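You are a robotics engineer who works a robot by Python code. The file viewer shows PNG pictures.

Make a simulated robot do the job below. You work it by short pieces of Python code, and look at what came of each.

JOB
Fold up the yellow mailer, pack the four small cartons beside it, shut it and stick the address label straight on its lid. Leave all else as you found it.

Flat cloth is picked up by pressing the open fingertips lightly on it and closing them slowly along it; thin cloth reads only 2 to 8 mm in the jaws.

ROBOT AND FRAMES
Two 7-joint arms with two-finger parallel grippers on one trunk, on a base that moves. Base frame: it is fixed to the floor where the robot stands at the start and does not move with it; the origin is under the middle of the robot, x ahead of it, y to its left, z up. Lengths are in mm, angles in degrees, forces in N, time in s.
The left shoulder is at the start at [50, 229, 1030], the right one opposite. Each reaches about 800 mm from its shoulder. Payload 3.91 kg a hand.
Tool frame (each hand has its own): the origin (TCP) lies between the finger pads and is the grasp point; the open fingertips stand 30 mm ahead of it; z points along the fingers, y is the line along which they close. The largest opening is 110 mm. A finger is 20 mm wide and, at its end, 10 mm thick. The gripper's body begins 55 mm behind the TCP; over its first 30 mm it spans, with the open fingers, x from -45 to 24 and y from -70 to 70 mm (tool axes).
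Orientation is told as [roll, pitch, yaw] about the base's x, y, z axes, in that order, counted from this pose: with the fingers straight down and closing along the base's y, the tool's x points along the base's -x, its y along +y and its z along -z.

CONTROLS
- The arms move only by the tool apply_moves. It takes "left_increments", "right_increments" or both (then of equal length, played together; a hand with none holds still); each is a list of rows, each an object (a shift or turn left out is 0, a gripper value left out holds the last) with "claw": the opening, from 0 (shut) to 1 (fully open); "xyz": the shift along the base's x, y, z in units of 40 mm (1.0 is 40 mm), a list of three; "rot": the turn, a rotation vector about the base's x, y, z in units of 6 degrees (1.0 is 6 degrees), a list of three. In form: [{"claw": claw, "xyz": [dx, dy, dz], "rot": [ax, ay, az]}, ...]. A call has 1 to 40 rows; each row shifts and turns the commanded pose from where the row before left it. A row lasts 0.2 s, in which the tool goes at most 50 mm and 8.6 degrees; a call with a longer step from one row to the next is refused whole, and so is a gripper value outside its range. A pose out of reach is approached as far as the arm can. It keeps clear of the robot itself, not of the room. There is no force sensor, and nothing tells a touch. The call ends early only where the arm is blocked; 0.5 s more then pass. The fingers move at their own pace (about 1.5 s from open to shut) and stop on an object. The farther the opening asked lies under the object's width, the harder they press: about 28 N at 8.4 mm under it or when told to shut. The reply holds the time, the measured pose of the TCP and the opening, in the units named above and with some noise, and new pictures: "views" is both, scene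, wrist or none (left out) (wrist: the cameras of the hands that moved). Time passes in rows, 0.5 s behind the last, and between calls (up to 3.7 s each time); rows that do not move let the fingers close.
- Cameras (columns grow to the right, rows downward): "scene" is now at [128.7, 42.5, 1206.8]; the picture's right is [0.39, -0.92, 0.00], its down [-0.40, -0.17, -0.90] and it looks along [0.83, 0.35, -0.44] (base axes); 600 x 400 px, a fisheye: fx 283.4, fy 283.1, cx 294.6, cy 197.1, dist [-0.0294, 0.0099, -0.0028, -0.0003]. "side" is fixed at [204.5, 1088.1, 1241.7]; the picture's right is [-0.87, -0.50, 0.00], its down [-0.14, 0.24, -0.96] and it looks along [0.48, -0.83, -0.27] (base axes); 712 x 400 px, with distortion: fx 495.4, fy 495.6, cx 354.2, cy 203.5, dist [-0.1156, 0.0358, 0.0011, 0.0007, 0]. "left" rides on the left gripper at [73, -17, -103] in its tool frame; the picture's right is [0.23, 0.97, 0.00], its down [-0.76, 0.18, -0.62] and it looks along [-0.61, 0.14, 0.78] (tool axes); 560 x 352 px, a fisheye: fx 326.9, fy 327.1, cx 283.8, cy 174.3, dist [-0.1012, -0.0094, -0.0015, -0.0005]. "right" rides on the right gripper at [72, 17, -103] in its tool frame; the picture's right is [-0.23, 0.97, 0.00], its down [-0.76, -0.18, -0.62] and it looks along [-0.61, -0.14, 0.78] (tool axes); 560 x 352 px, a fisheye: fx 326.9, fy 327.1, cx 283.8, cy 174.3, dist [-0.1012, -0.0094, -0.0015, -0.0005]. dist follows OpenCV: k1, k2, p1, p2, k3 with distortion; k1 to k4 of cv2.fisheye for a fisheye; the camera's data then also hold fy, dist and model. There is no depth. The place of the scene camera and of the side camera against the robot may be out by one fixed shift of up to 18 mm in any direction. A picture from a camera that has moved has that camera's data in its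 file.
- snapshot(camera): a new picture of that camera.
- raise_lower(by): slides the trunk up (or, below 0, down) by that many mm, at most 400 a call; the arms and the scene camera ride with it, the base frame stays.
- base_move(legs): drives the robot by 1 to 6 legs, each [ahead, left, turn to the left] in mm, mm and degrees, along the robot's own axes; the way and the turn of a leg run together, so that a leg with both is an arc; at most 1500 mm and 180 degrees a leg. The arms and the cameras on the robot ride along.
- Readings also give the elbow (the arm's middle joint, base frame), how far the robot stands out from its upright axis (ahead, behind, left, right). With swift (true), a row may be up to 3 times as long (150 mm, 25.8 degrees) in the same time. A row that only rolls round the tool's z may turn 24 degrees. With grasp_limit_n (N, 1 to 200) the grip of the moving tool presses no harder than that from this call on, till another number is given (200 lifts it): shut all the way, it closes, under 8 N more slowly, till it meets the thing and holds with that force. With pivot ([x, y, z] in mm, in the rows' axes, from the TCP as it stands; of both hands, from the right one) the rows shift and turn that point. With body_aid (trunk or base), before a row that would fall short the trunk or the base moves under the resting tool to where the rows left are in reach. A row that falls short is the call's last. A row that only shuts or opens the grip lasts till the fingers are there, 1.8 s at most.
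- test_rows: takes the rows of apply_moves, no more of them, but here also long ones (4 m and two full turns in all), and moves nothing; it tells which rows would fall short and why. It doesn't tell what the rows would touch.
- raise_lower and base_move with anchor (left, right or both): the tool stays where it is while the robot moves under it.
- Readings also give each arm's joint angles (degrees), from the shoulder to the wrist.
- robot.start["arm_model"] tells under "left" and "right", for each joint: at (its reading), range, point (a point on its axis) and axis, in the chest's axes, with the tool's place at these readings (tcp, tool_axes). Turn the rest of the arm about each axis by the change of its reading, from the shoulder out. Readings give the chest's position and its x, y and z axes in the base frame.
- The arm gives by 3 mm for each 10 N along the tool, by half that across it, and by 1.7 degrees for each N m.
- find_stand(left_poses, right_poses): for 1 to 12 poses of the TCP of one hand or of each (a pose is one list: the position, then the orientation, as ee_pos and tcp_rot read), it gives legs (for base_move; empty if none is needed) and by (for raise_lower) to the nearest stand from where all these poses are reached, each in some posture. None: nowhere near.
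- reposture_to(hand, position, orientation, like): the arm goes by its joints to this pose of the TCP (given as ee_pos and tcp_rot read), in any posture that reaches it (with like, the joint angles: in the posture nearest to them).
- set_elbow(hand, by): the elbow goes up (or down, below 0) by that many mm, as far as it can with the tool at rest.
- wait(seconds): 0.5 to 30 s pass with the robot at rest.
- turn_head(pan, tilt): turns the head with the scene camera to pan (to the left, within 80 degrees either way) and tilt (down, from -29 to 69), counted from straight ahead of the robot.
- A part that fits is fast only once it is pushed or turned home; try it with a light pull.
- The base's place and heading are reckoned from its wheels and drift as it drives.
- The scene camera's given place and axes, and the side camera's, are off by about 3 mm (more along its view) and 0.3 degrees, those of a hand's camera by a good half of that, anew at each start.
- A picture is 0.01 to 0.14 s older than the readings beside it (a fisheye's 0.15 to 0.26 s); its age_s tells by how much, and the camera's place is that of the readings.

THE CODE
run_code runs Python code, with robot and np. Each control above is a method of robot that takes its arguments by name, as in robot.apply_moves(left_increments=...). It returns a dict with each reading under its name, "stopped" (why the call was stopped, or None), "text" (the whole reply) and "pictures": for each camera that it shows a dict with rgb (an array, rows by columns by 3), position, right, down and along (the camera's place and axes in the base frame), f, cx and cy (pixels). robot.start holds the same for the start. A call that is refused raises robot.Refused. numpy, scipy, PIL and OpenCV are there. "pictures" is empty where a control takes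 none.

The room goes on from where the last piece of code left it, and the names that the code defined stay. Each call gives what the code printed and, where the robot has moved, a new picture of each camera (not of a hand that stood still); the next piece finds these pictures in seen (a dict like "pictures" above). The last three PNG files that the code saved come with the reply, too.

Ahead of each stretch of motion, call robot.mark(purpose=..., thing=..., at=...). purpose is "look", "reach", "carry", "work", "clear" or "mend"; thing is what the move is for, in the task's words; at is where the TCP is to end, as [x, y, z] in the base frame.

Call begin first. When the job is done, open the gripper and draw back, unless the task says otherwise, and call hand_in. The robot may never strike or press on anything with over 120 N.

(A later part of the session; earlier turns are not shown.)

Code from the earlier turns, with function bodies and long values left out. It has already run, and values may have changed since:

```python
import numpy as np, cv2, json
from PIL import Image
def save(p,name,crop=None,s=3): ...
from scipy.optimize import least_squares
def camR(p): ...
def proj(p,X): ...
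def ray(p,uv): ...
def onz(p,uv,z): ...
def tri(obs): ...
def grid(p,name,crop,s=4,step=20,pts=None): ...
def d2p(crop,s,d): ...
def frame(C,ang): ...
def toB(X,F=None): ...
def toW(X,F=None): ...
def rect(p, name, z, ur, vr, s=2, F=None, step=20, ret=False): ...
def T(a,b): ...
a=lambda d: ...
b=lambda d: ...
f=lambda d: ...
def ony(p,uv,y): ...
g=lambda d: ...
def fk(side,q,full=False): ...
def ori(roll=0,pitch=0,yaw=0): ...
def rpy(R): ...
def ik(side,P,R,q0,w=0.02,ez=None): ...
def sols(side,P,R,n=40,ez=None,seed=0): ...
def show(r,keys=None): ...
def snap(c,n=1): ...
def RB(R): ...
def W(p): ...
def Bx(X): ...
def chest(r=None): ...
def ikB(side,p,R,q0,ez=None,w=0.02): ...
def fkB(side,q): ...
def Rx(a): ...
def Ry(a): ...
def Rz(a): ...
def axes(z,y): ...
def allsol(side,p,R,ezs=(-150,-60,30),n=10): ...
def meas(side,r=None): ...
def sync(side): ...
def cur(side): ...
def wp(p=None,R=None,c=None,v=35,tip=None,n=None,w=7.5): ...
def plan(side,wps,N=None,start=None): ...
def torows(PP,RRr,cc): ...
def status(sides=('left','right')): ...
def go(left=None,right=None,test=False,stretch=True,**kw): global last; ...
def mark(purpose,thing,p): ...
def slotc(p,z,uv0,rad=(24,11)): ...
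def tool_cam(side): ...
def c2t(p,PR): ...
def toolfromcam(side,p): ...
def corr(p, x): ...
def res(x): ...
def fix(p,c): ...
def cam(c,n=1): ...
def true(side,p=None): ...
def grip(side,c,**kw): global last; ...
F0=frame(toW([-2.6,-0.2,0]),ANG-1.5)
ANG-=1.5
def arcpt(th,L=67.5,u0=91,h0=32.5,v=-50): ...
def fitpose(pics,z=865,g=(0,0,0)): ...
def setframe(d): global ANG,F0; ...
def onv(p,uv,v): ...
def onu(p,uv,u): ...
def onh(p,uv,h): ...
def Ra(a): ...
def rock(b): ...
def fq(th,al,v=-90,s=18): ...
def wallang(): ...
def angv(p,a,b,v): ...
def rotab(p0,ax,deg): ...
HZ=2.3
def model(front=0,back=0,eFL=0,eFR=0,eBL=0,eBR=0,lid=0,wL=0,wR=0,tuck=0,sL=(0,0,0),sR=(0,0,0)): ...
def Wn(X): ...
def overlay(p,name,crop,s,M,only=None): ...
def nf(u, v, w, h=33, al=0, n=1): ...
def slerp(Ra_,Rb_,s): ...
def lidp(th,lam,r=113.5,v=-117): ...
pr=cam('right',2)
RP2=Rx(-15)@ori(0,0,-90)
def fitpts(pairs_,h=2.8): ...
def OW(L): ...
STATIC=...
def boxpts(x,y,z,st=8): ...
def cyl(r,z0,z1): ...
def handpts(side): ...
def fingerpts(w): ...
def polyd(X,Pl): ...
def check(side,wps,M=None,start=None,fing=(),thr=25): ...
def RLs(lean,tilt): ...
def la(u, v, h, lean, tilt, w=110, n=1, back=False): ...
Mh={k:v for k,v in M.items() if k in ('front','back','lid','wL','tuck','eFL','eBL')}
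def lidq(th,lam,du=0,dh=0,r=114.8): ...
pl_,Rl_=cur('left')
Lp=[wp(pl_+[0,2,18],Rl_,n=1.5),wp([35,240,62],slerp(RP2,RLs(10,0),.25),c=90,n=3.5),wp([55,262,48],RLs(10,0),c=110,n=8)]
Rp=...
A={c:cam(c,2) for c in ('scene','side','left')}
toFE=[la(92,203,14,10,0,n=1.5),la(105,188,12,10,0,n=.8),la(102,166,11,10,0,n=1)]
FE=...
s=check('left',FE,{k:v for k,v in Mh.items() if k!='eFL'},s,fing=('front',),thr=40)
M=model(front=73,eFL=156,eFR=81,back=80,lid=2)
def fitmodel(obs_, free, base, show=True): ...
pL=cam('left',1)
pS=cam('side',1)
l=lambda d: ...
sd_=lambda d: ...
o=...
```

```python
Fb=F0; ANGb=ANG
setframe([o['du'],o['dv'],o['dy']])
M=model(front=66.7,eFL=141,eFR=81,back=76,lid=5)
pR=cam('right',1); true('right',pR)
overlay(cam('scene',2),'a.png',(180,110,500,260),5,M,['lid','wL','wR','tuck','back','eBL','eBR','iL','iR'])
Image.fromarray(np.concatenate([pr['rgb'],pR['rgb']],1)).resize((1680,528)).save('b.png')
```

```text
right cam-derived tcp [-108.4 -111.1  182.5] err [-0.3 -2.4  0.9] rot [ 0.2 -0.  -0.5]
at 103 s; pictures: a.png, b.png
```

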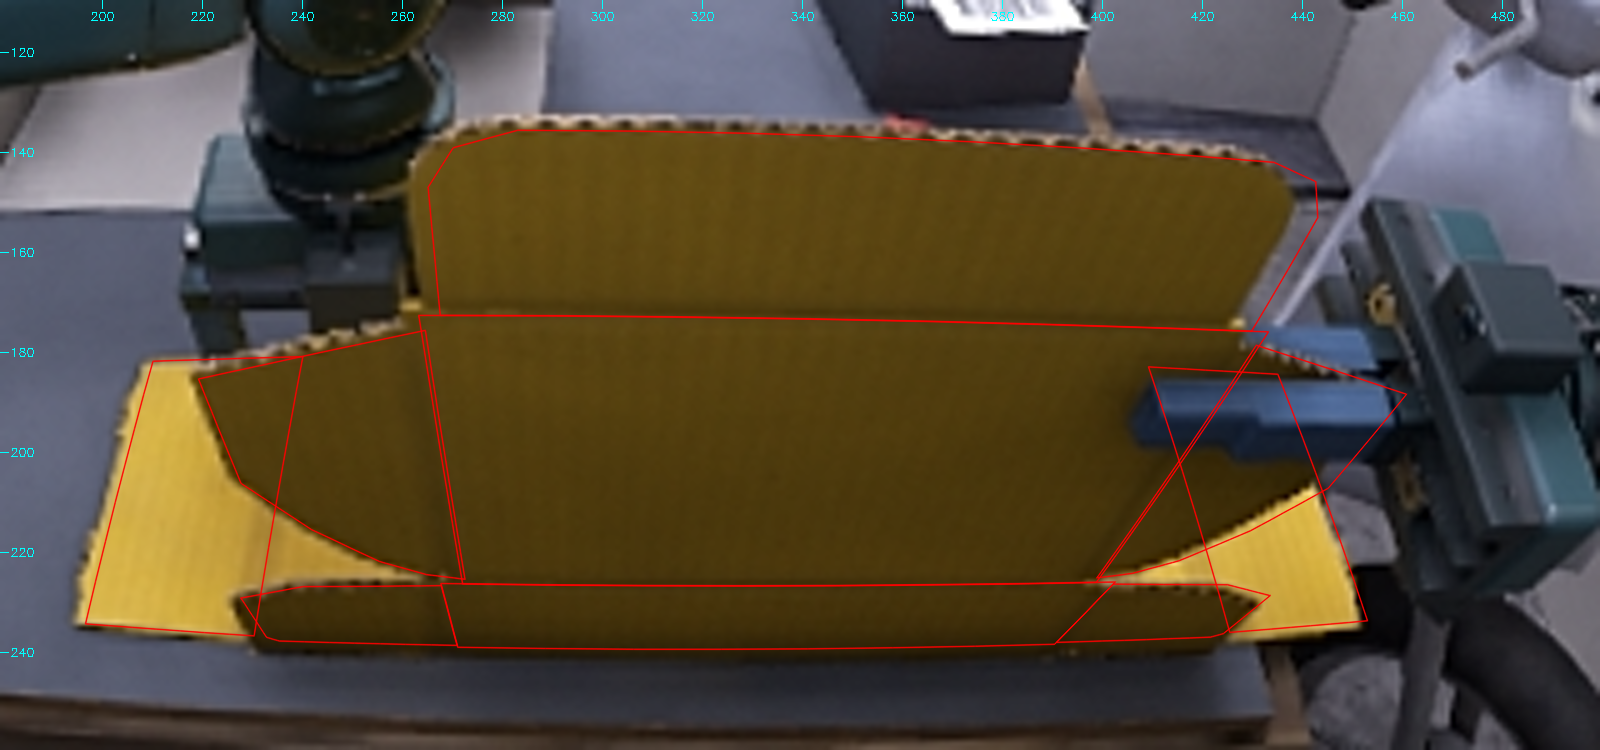

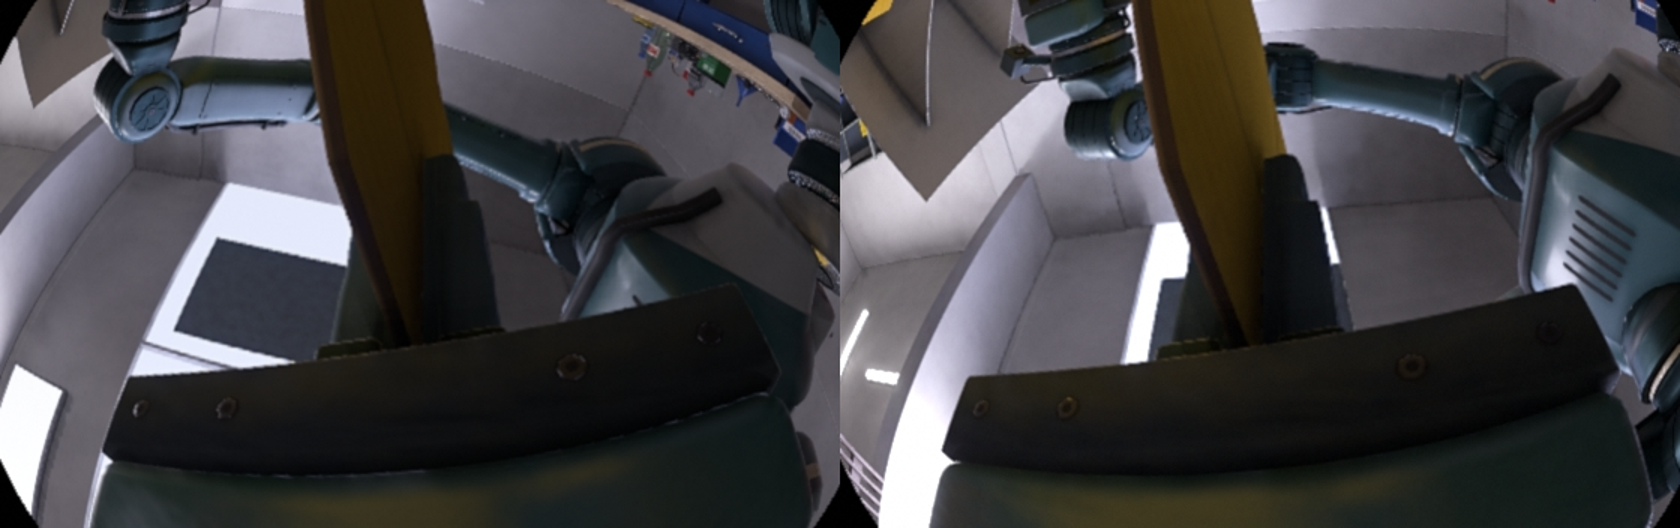

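```python
def lidq(th,lam,du=0,dh=0,r=114.8,v=-112): 
    p_,R_=lidp(th,lam,r,v); return p_+[du,0,dh],R_
mark('work','yellow mailer far left ear',[45,128,38])
go(right=[wp(*lidq(85,84,0,-4),n=3)],left=[la(47,68,8,-3,0,n=3)])
pL=cam('left',1); overlay(pL,'a.png',(200,0,560,260),3.5,model(front=70,eFL=156,eFR=81,back=85,lid=-1),['front','eFL','base','oL'])
```

```text
t 103.8 3 rows
left tcp [ 45.7 127.5  38.4] err [ 0.3 -0.5  0.4] rot err [0.2 0.2 0. ] w 109.8 q [  84.   19.  -98.   80.   83.  -78. -118.] elb [-119.  379.  287.]
right tcp [ -94.4 -111.5  181.8] err [-2.8  0.5  2.1] rot err [ 0.6  0.3 -0. ] w 2.7 q [  88.   75. -115.  112.    8.   55.   53.] elb [-315. -461.  307.]
at 104 s; pictures: scene, right, left, side, a.png
```

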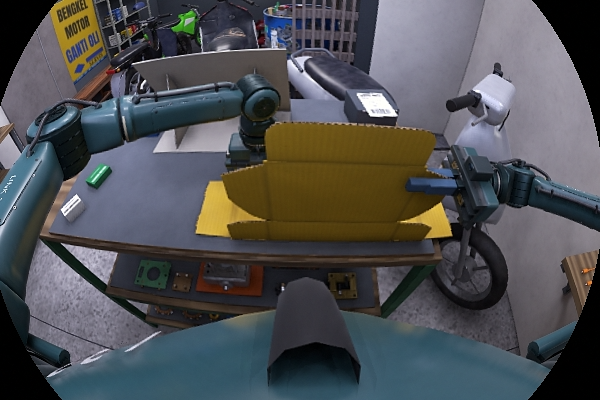

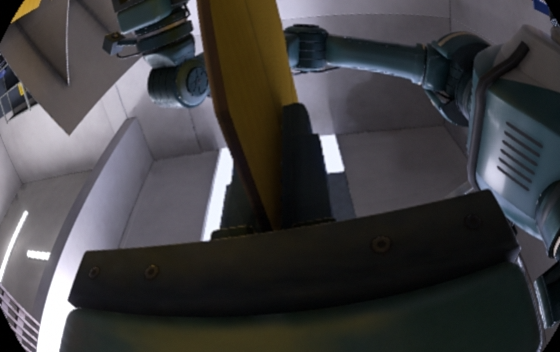

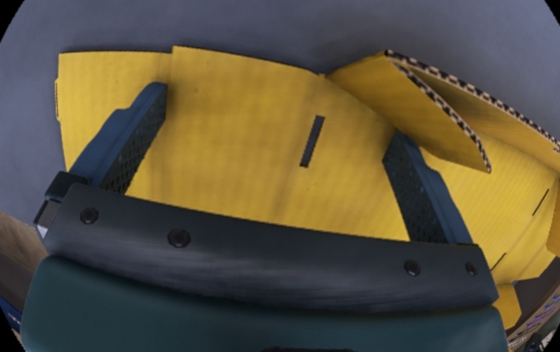

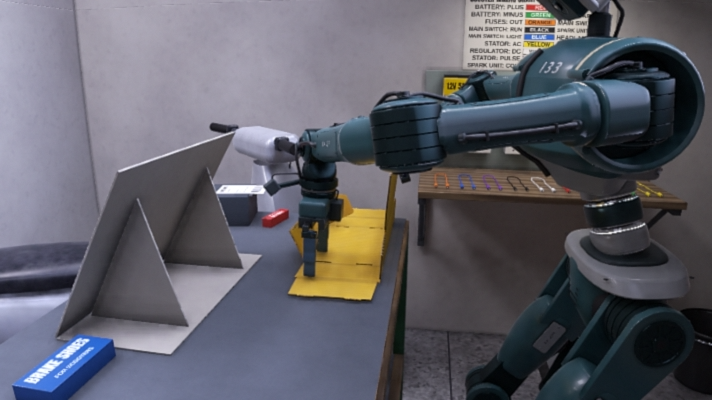

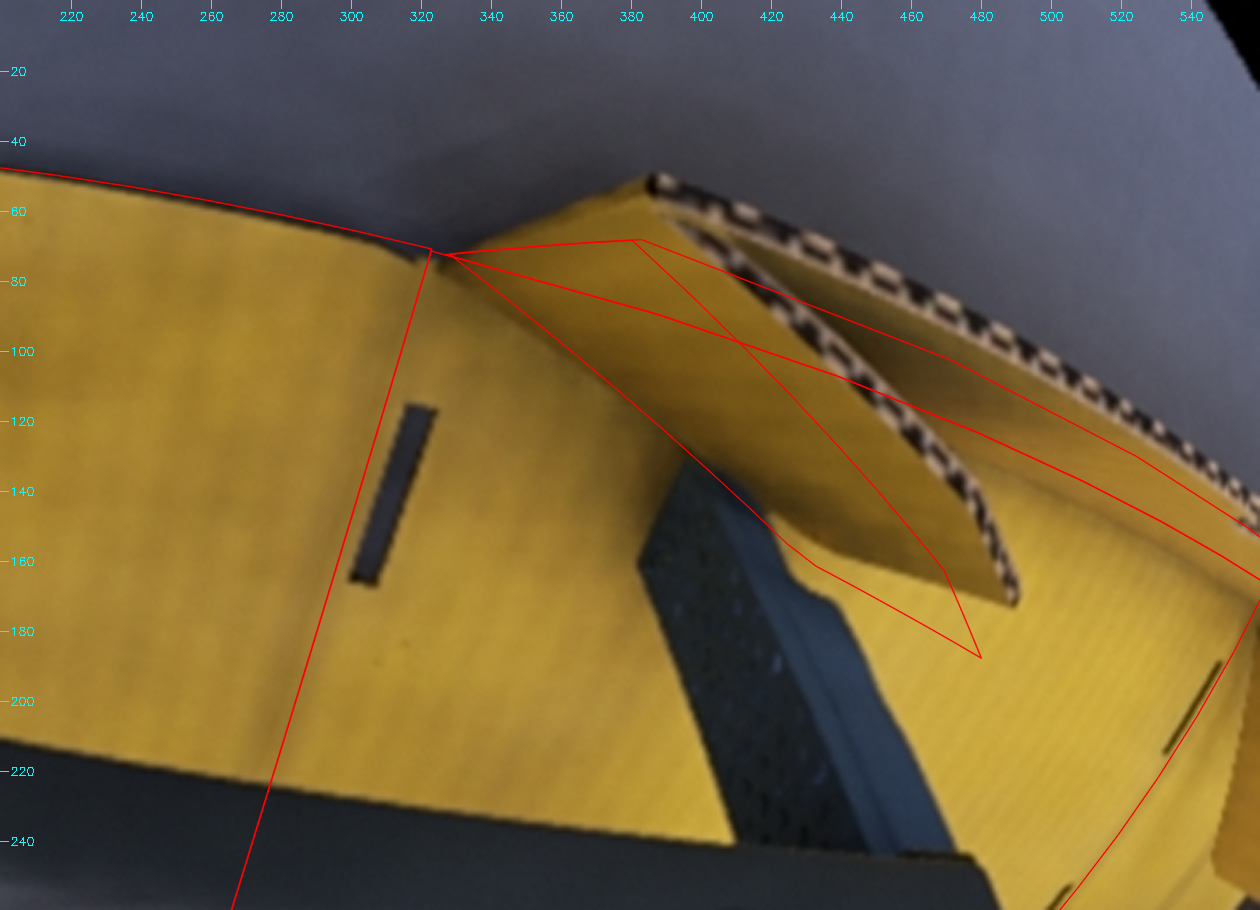

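```python
FEb=[la(33,86,11,0,0),la(23,115,18,2,2),la(10,165,32,6,6,n=1.5)]
toBE=[la(-40,200,38,10,12,n=1.7),la(-94,199,38,10,12,n=1.7),la(-101,172,37,10,12,n=1.2)]
Mh={k:v for k,v in model(front=76,eFL=81,eFR=81,back=85,lid=-1).items() if k in ('front','back','lid','wL','tuck','eFL','eBL')}
s=check('left',FEb+toBE,Mh,fing=('eBL','wL'))
mark('reach','yellow mailer near left ear',[-96,236,52])
go(left=FEb+toBE)
A={c:cam(c,2) for c in ('scene','side','left')}
M=model(front=76,eFL=81,eFR=81,back=85,lid=-1)
overlay(A['side'],'b.png',(240,160,440,320),6,M)
overlay(A['left'],'c.png',(200,0,560,260),3.5,M)
overlay(A['scene'],'a.png',(160,110,480,260),4.5,M)
```

```text
left 9 rows {'eFL': (19.7, 0), 'f:eBL': (8.7, 9), 'wL': (18.3, 9), 'f:wL': (17.4, 9), 'hmin': (88.1, 9), 'f:hmin': (7.5, 0)}
t 106.1 9 rows
left tcp [-98.  238.2  53.4] err [ 0.1  1.2 -0.2] rot err [ 0.2  0.  -0. ] w 109.9 q [  80.   53.  -94.  114.   94.  -76. -120.] elb [-221.  532.  286.]
at 106 s; pictures: scene, left, side, b.png, c.png, a.png
```

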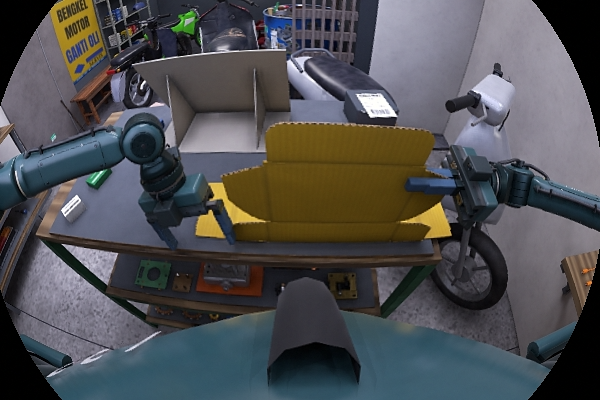

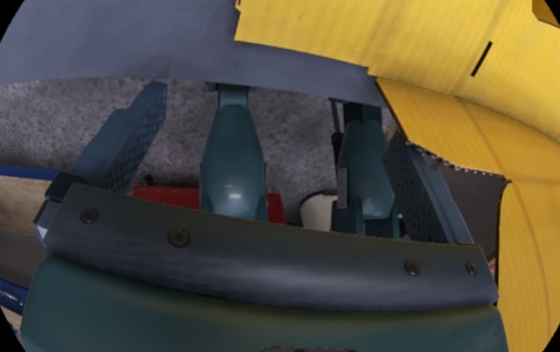

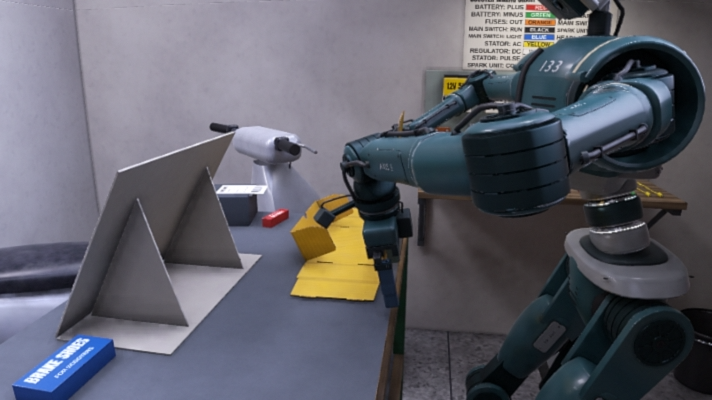

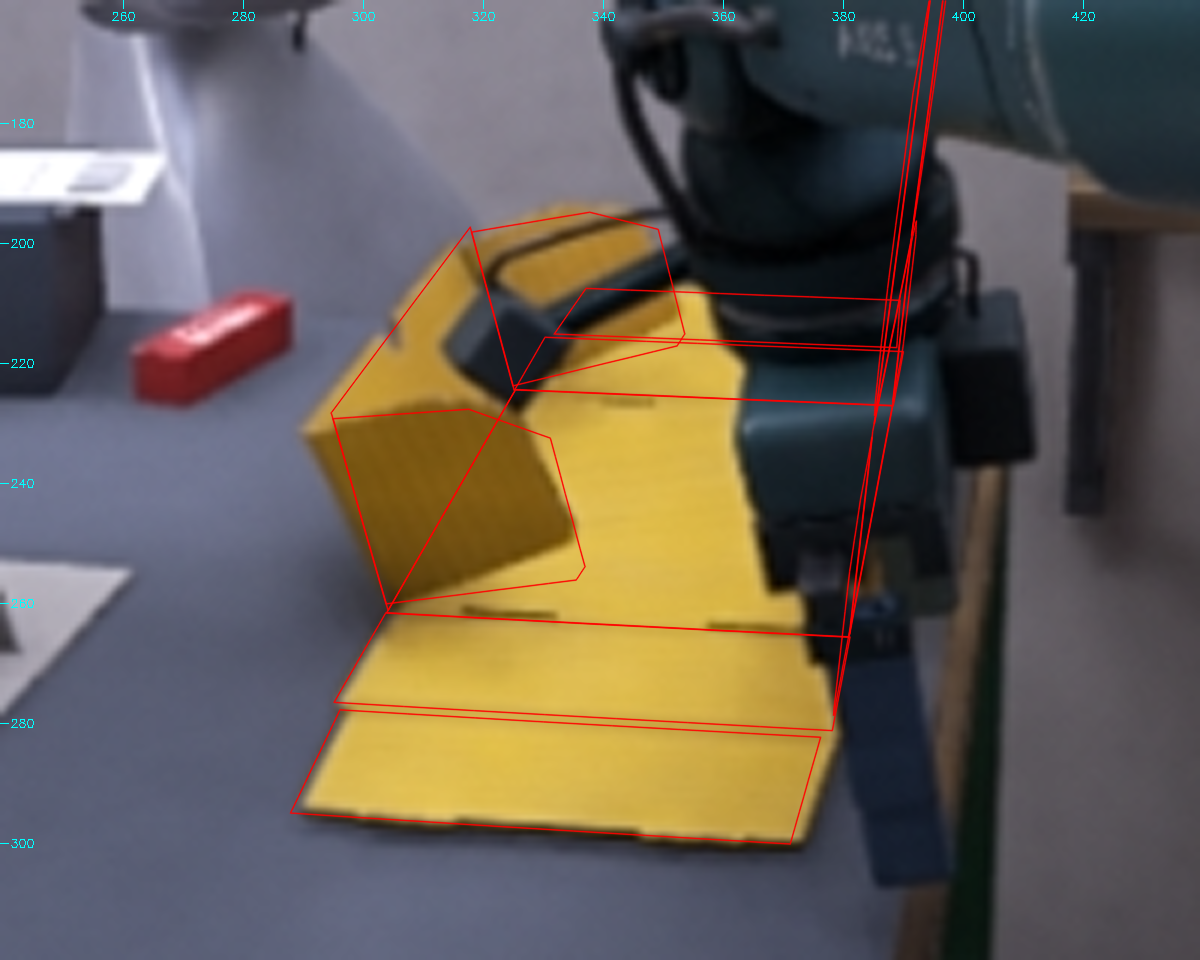

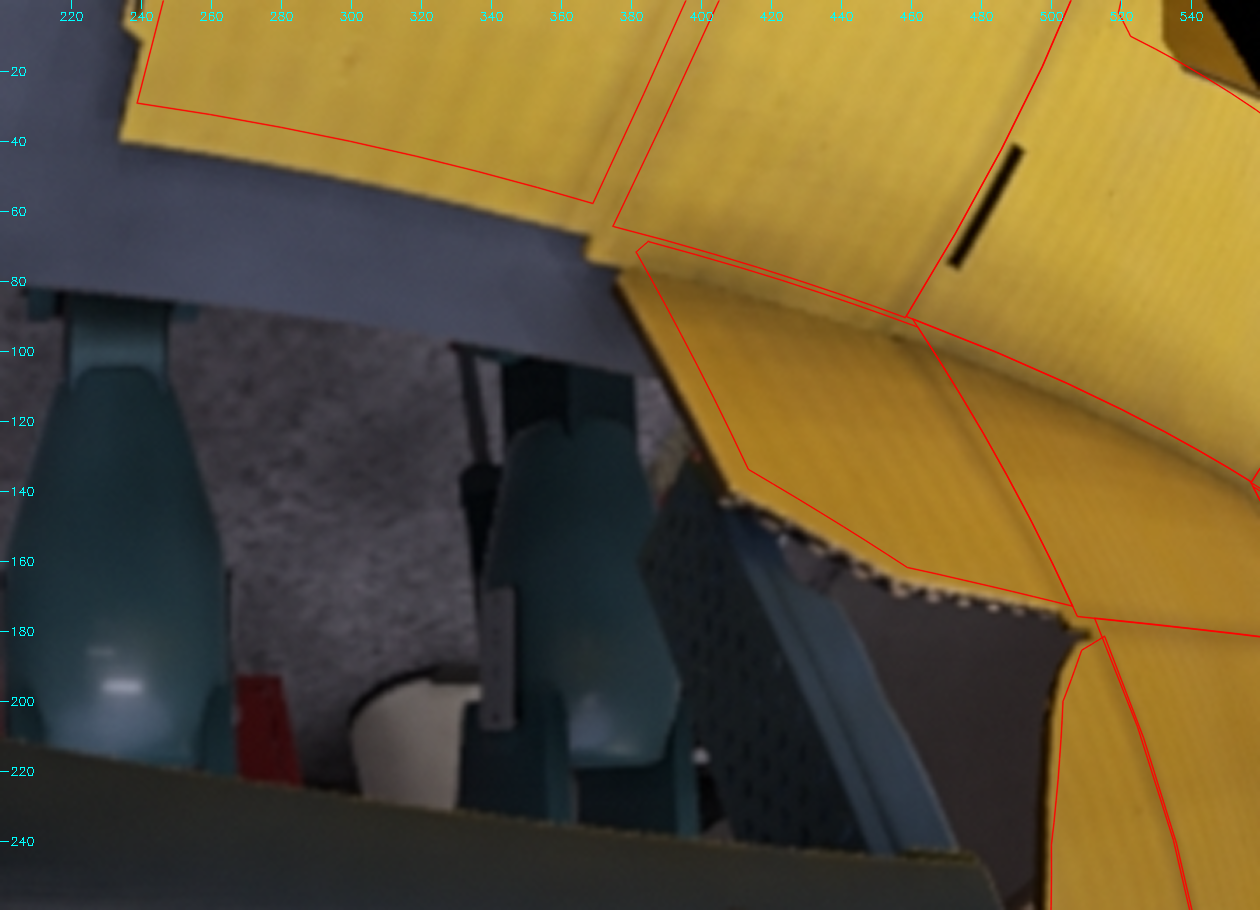

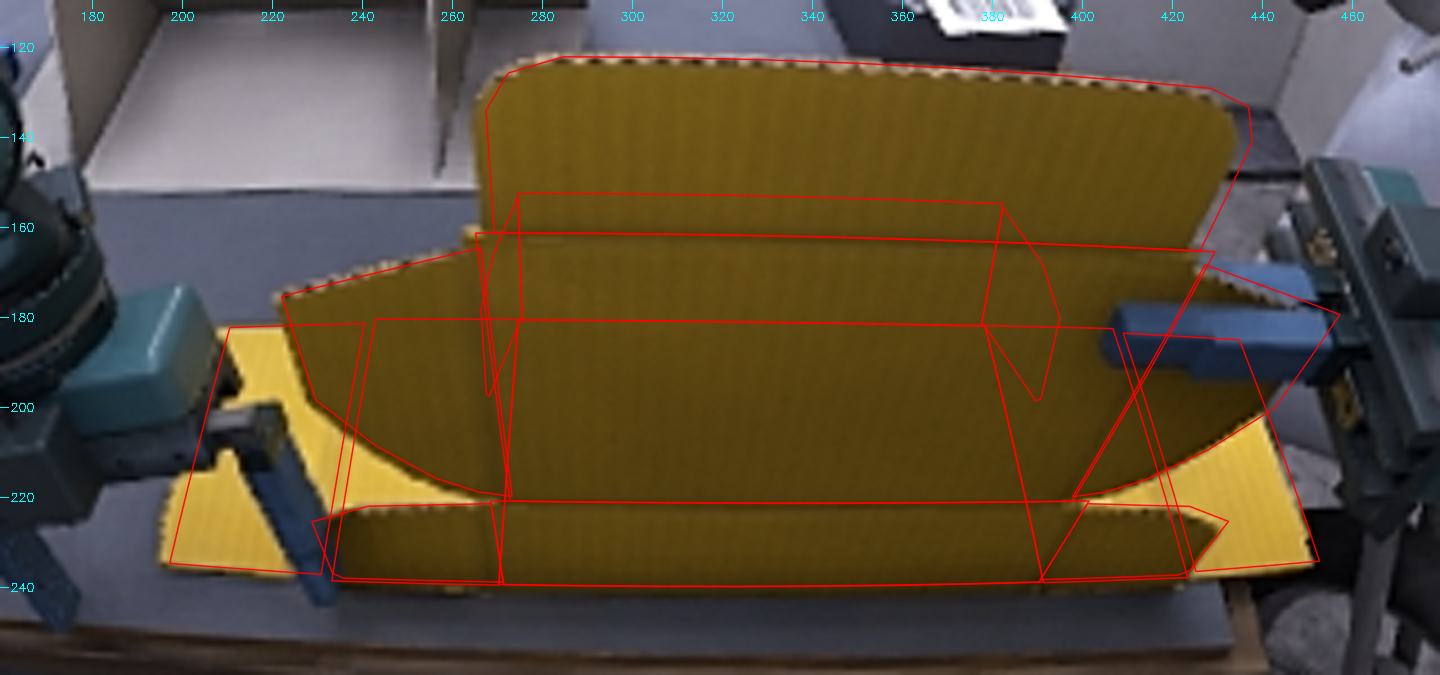

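```python
setframe([-3,2,0.3])
BE=[la(-86,170,36,10,12),la(-69,167,36,10,12),la(-53,159,36,11,12),la(-40,145,36,12,12),la(-28,119,36,12,12,n=1.3),la(-30,95,35,13,12,n=1.3),la(-38,81,34,14,12),la(-45.5,70,34,14,12,n=1.5)]
mark('work','yellow mailer near left ear',[-38,135,50])
go(left=BE)
status(['right'])
A={c:cam(c,2) for c in ('side','left')}
M=model(front=66,eFL=81,eFR=81,back=85,lid=-1,eBL=156)
overlay(A['side'],'b.png',(240,160,440,320),6,M)
overlay(A['left'],'c.png',(200,0,560,260),3.5,M)
```

```text
t 108.6 10 rows
left tcp [-42.8 132.5  50.4] err [-1.4 -2.4  0. ] rot err [ 0.2 -0.1 -0.2] w 109.8 q [  80.   30.  -94.   94.   98.  -78. -117.] elb [-143.  431.  270.]
right tcp [ -91.7 -112.8  182.3] err [-2.5  0.7  2.6] rot err [0.6 0.3 0.1] w 2.7 q [  87.   75. -115.  111.    8.   55.   53.] elb [-313. -459.  312.]
at 109 s; pictures: scene, left, side, b.png, c.png
```

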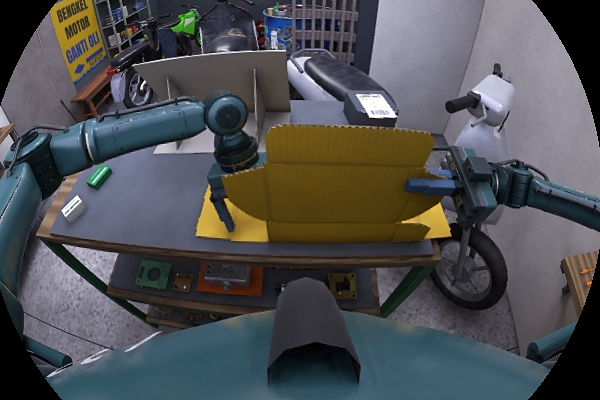

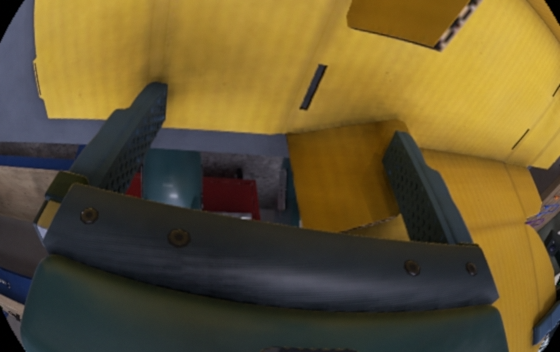

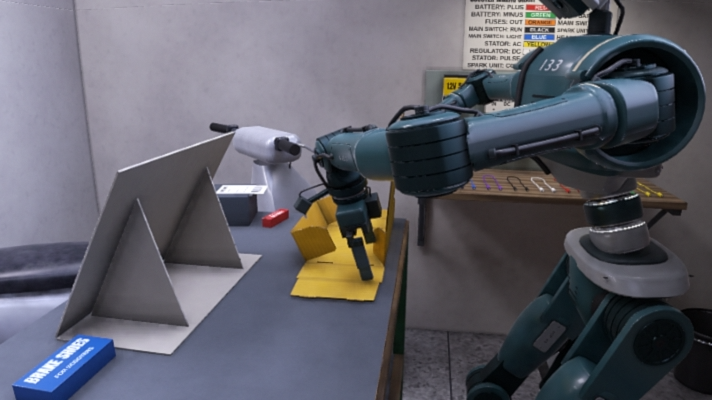

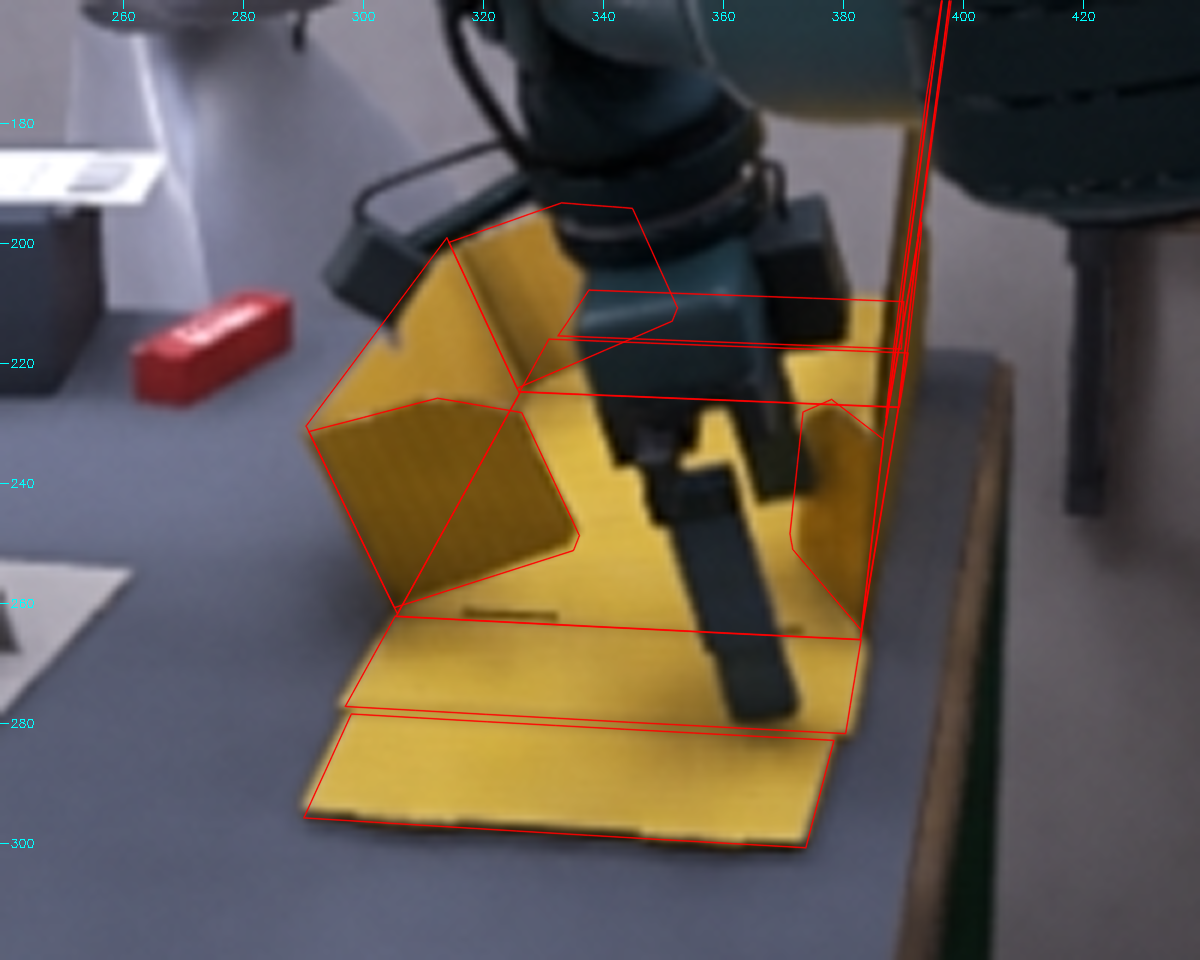

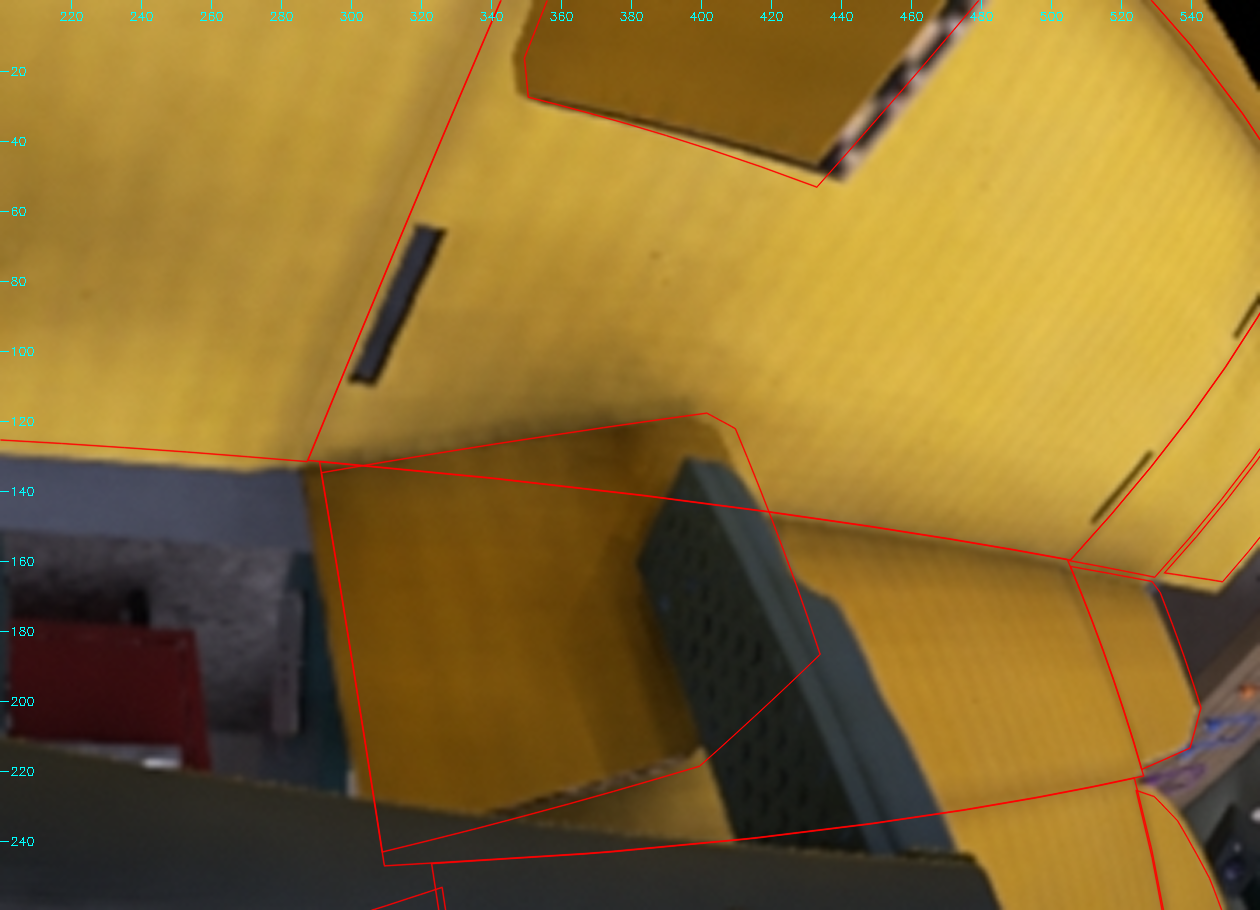

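```python
def earpt(front,eps,a,b,sv=1):
    return rotab([73.7,0,HZ],[0,-1,0],front)(rotab([0,112*sv,HZ],[sv,0,0],eps)([73.7+b,(112+a)*sv,HZ]))
for f_ in (66,76,87): print(f_,earpt(f_,81,58,56))
def edge(p_,lean=3,tilt=2,n=1): return wp(p_,RLs(lean,tilt),c=110,tip=[10,60,30],n=n)
BEb=[la(-36,85,36,13,12),la(-27,112,44,12,10),la(-22,142,62,10,8,n=1.3),la(0,140,88,6,4,n=1.3)]
e0=earpt(66,81,58,56); e1=earpt(77,81,58,56); e2=earpt(87,81,58,56)
NUD=[edge(e0+[0,0,10],n=1.3),edge(e0,n=1),edge(e1,n=1),edge(e2,n=1)]
Mh={k:v for k,v in model(front=66,eFL=81,eFR=81,back=85,lid=-1,eBL=81).items() if k in ('front','back','lid','wL','tuck','eFL','eBL')}
check('left',BEb+NUD[:1],Mh,fing=('eFL','wL'))
mark('work','yellow mailer far wall',e2+[-10,60,30])
go(left=BEb+NUD)
A={c:cam(c,1) for c in ('side','left')}
M=model(front=87,eFL=81,eFR=81,back=85,lid=-1,eBL=81)
overlay(A['side'],'b.png',(240,160,440,320),6,M)
overlay(A['left'],'c.png',(200,0,560,260),3.5,M)
```

```text
66 [ 44.1 121.1  76.8]
76 [ 31.7 121.1  70.5]
87 [ 19.4 121.1  61.2]
left 6 rows {'f:eFL': (10.1, 6), 'wL': (13.9, 0), 'hmin': (82.6, 0), 'f:hmin': (6.4, 0)}
t 110.8 9 rows
left tcp [ 11.1 180.6  91.1] err [ 0.2 -1.5  1.5] rot err [-0.2 -0.2  0. ] w 109.9 q [  88.   32.  -95.   93.   92.  -84. -119.] elb [-141.  438.  312.]
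at 111 s; pictures: scene, left, side, b.png, c.png
```

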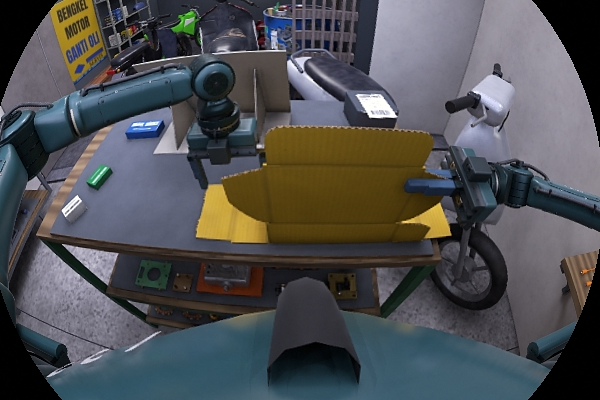

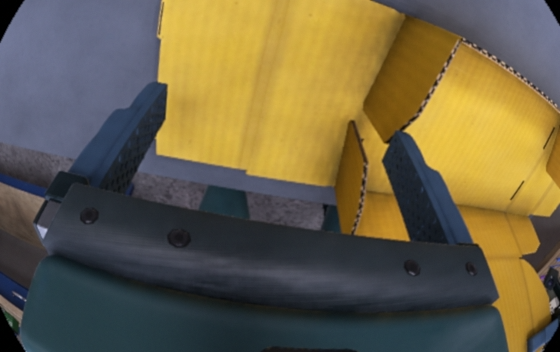

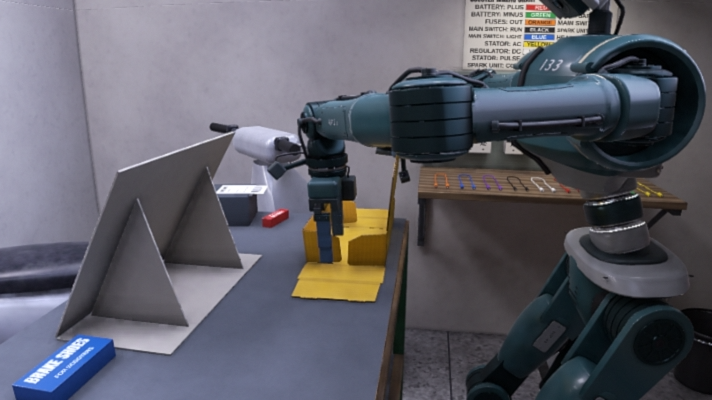

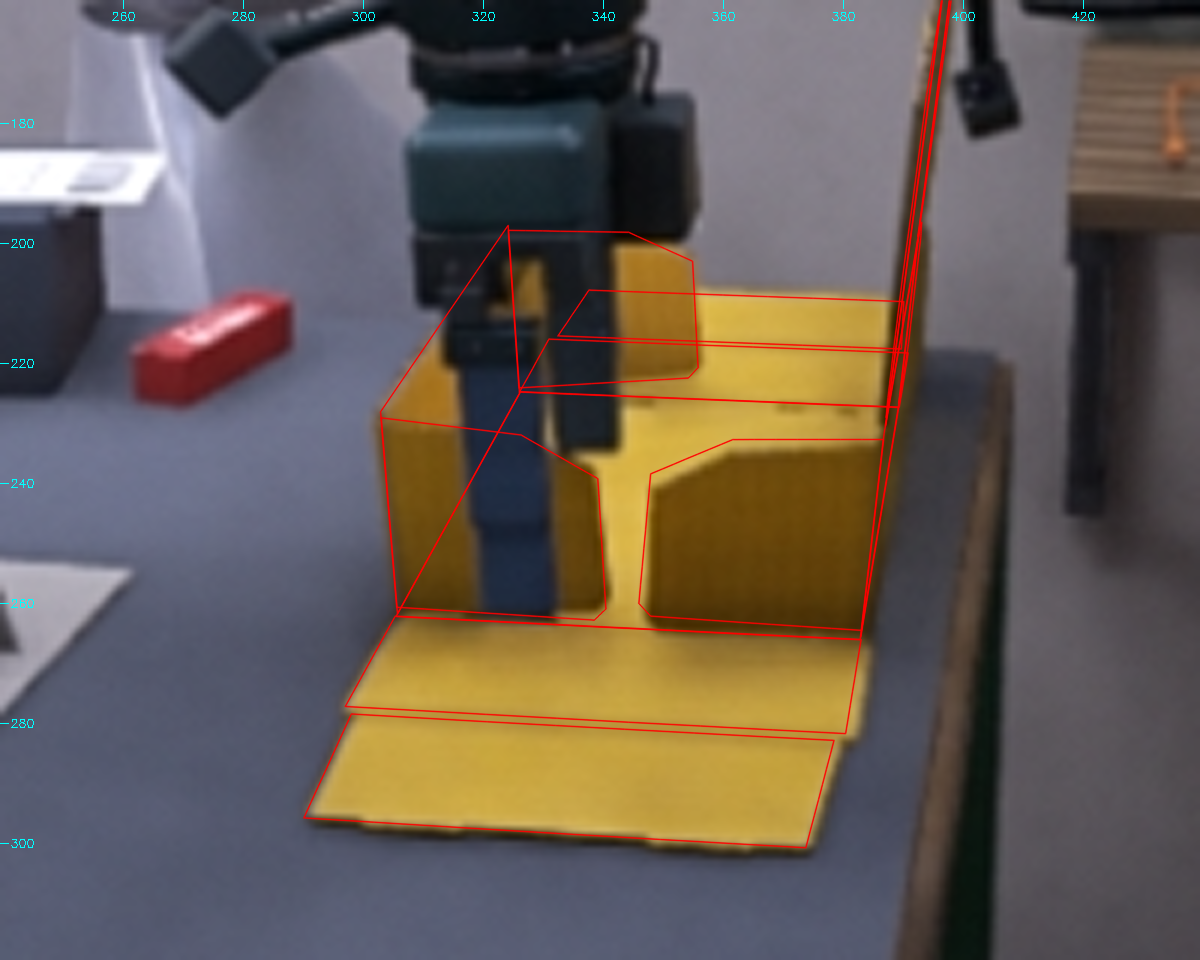

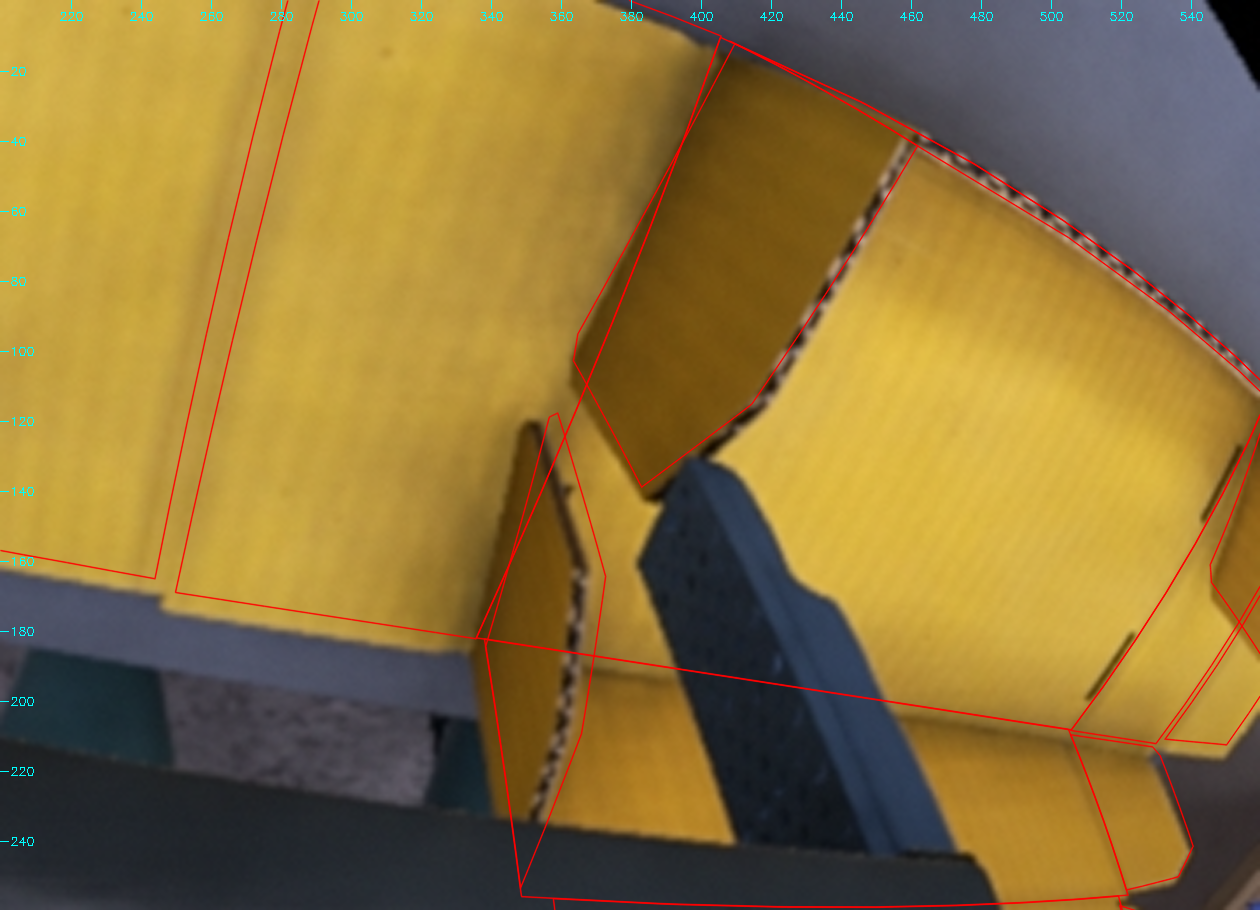

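```python
import inspect
status()
```

```text
left tcp [ 11.1 180.6  91.1] err [ 0.2 -1.5  1.5] rot err [-0.2 -0.2  0. ] w 109.9 q [  88.   32.  -95.   93.   92.  -84. -119.] elb [-141.  438.  312.]
right tcp [ -92.1 -111.9  182.7] err [-2.9  1.6  3. ] rot err [0.4 0.2 0.1] w 2.7 q [  88.   75. -115.  111.    8.   55.   53.] elb [-313. -459.  312.]
at 111 s; pictures: none, as the robot has not moved
```

```python
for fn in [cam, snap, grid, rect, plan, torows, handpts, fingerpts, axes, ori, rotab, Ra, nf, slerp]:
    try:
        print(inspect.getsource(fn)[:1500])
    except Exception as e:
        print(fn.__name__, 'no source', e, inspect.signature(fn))
print(STATIC.keys())
ps=cam('scene',3); pd=cam('side',3); pl_=cam('left',3)
Image.fromarray(cv2.resize(ps['rgb'],None,fx=2,fy=2,interpolation=cv2.INTER_CUBIC)).save('a.png')
Image.fromarray(cv2.resize(pd['rgb'],None,fx=2,fy=2,interpolation=cv2.INTER_CUBIC)).save('b.png')
Image.fromarray(cv2.resize(pl_['rgb'],None,fx=2,fy=2,interpolation=cv2.INTER_CUBIC)).save('c.png')
```

```text
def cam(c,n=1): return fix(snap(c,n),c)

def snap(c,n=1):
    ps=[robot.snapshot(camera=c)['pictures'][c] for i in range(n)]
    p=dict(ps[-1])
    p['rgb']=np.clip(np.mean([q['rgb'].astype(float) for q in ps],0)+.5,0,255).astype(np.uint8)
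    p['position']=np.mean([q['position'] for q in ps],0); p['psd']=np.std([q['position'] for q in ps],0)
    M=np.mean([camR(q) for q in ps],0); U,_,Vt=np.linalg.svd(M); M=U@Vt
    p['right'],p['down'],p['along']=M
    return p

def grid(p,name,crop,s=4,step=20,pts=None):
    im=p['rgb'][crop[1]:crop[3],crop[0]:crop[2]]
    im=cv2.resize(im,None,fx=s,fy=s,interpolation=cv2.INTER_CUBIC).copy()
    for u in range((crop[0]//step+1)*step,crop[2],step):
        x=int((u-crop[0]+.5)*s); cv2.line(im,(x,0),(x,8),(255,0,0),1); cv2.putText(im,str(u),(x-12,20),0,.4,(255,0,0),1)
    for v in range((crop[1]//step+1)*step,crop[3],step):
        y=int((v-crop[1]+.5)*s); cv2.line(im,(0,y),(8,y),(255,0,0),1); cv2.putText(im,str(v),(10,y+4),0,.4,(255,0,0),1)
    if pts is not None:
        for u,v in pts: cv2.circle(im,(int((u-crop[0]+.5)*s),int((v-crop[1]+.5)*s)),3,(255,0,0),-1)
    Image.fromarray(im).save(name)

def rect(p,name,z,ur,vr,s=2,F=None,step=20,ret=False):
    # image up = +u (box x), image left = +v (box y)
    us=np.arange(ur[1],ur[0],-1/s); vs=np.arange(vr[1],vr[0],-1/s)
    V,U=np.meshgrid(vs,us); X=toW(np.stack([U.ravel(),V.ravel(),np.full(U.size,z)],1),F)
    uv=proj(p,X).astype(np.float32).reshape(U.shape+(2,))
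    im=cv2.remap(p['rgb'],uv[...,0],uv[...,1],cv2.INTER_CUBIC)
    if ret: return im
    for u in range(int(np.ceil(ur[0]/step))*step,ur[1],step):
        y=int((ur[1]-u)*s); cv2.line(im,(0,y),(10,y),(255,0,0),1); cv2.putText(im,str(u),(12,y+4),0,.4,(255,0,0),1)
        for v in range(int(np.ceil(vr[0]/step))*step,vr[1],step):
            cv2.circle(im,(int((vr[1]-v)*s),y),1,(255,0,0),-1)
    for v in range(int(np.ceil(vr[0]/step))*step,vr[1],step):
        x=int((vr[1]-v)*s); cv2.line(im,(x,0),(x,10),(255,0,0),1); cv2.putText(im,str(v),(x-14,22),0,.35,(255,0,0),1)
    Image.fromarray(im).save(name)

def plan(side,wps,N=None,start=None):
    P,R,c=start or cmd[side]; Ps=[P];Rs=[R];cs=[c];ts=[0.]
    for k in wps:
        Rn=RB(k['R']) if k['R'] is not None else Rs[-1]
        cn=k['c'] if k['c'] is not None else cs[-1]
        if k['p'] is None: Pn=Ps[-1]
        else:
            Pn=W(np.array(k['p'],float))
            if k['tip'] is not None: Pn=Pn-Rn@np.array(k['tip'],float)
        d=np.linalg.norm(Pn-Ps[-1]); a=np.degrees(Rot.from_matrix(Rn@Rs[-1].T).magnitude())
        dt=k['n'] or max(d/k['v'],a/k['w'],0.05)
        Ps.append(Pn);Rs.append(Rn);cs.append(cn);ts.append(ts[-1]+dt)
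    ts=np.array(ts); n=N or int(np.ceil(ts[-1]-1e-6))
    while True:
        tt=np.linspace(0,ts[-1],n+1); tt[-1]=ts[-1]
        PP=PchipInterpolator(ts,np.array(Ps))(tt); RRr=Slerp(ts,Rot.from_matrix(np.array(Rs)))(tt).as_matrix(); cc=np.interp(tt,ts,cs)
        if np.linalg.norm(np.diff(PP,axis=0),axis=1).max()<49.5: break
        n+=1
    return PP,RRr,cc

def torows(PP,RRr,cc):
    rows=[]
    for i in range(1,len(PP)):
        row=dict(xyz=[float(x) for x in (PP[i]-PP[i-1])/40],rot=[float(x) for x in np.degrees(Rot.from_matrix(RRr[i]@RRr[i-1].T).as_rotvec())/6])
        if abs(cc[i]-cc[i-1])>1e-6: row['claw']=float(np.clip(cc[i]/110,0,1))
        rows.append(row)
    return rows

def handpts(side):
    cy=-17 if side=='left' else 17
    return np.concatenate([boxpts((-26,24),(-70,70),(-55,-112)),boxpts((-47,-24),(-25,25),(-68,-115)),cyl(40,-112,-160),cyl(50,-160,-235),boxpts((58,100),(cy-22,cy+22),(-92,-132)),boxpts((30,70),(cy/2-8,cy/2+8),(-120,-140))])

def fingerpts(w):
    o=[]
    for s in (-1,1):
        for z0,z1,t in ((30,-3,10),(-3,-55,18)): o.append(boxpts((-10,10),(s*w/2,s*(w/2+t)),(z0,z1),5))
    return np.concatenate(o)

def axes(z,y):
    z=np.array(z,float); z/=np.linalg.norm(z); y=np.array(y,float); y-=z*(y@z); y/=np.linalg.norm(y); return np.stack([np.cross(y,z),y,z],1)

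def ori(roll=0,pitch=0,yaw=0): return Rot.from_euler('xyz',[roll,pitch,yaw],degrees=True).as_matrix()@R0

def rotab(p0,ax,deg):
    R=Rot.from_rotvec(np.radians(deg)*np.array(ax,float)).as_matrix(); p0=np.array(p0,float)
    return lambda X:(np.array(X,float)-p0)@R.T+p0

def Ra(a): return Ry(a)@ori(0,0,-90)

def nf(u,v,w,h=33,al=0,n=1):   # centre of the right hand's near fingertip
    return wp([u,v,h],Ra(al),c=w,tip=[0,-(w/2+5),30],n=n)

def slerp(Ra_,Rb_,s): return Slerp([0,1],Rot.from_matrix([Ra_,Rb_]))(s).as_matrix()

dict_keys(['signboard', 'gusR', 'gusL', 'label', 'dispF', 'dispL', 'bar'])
at 111 s; pictures: a.png, b.png, c.png
```

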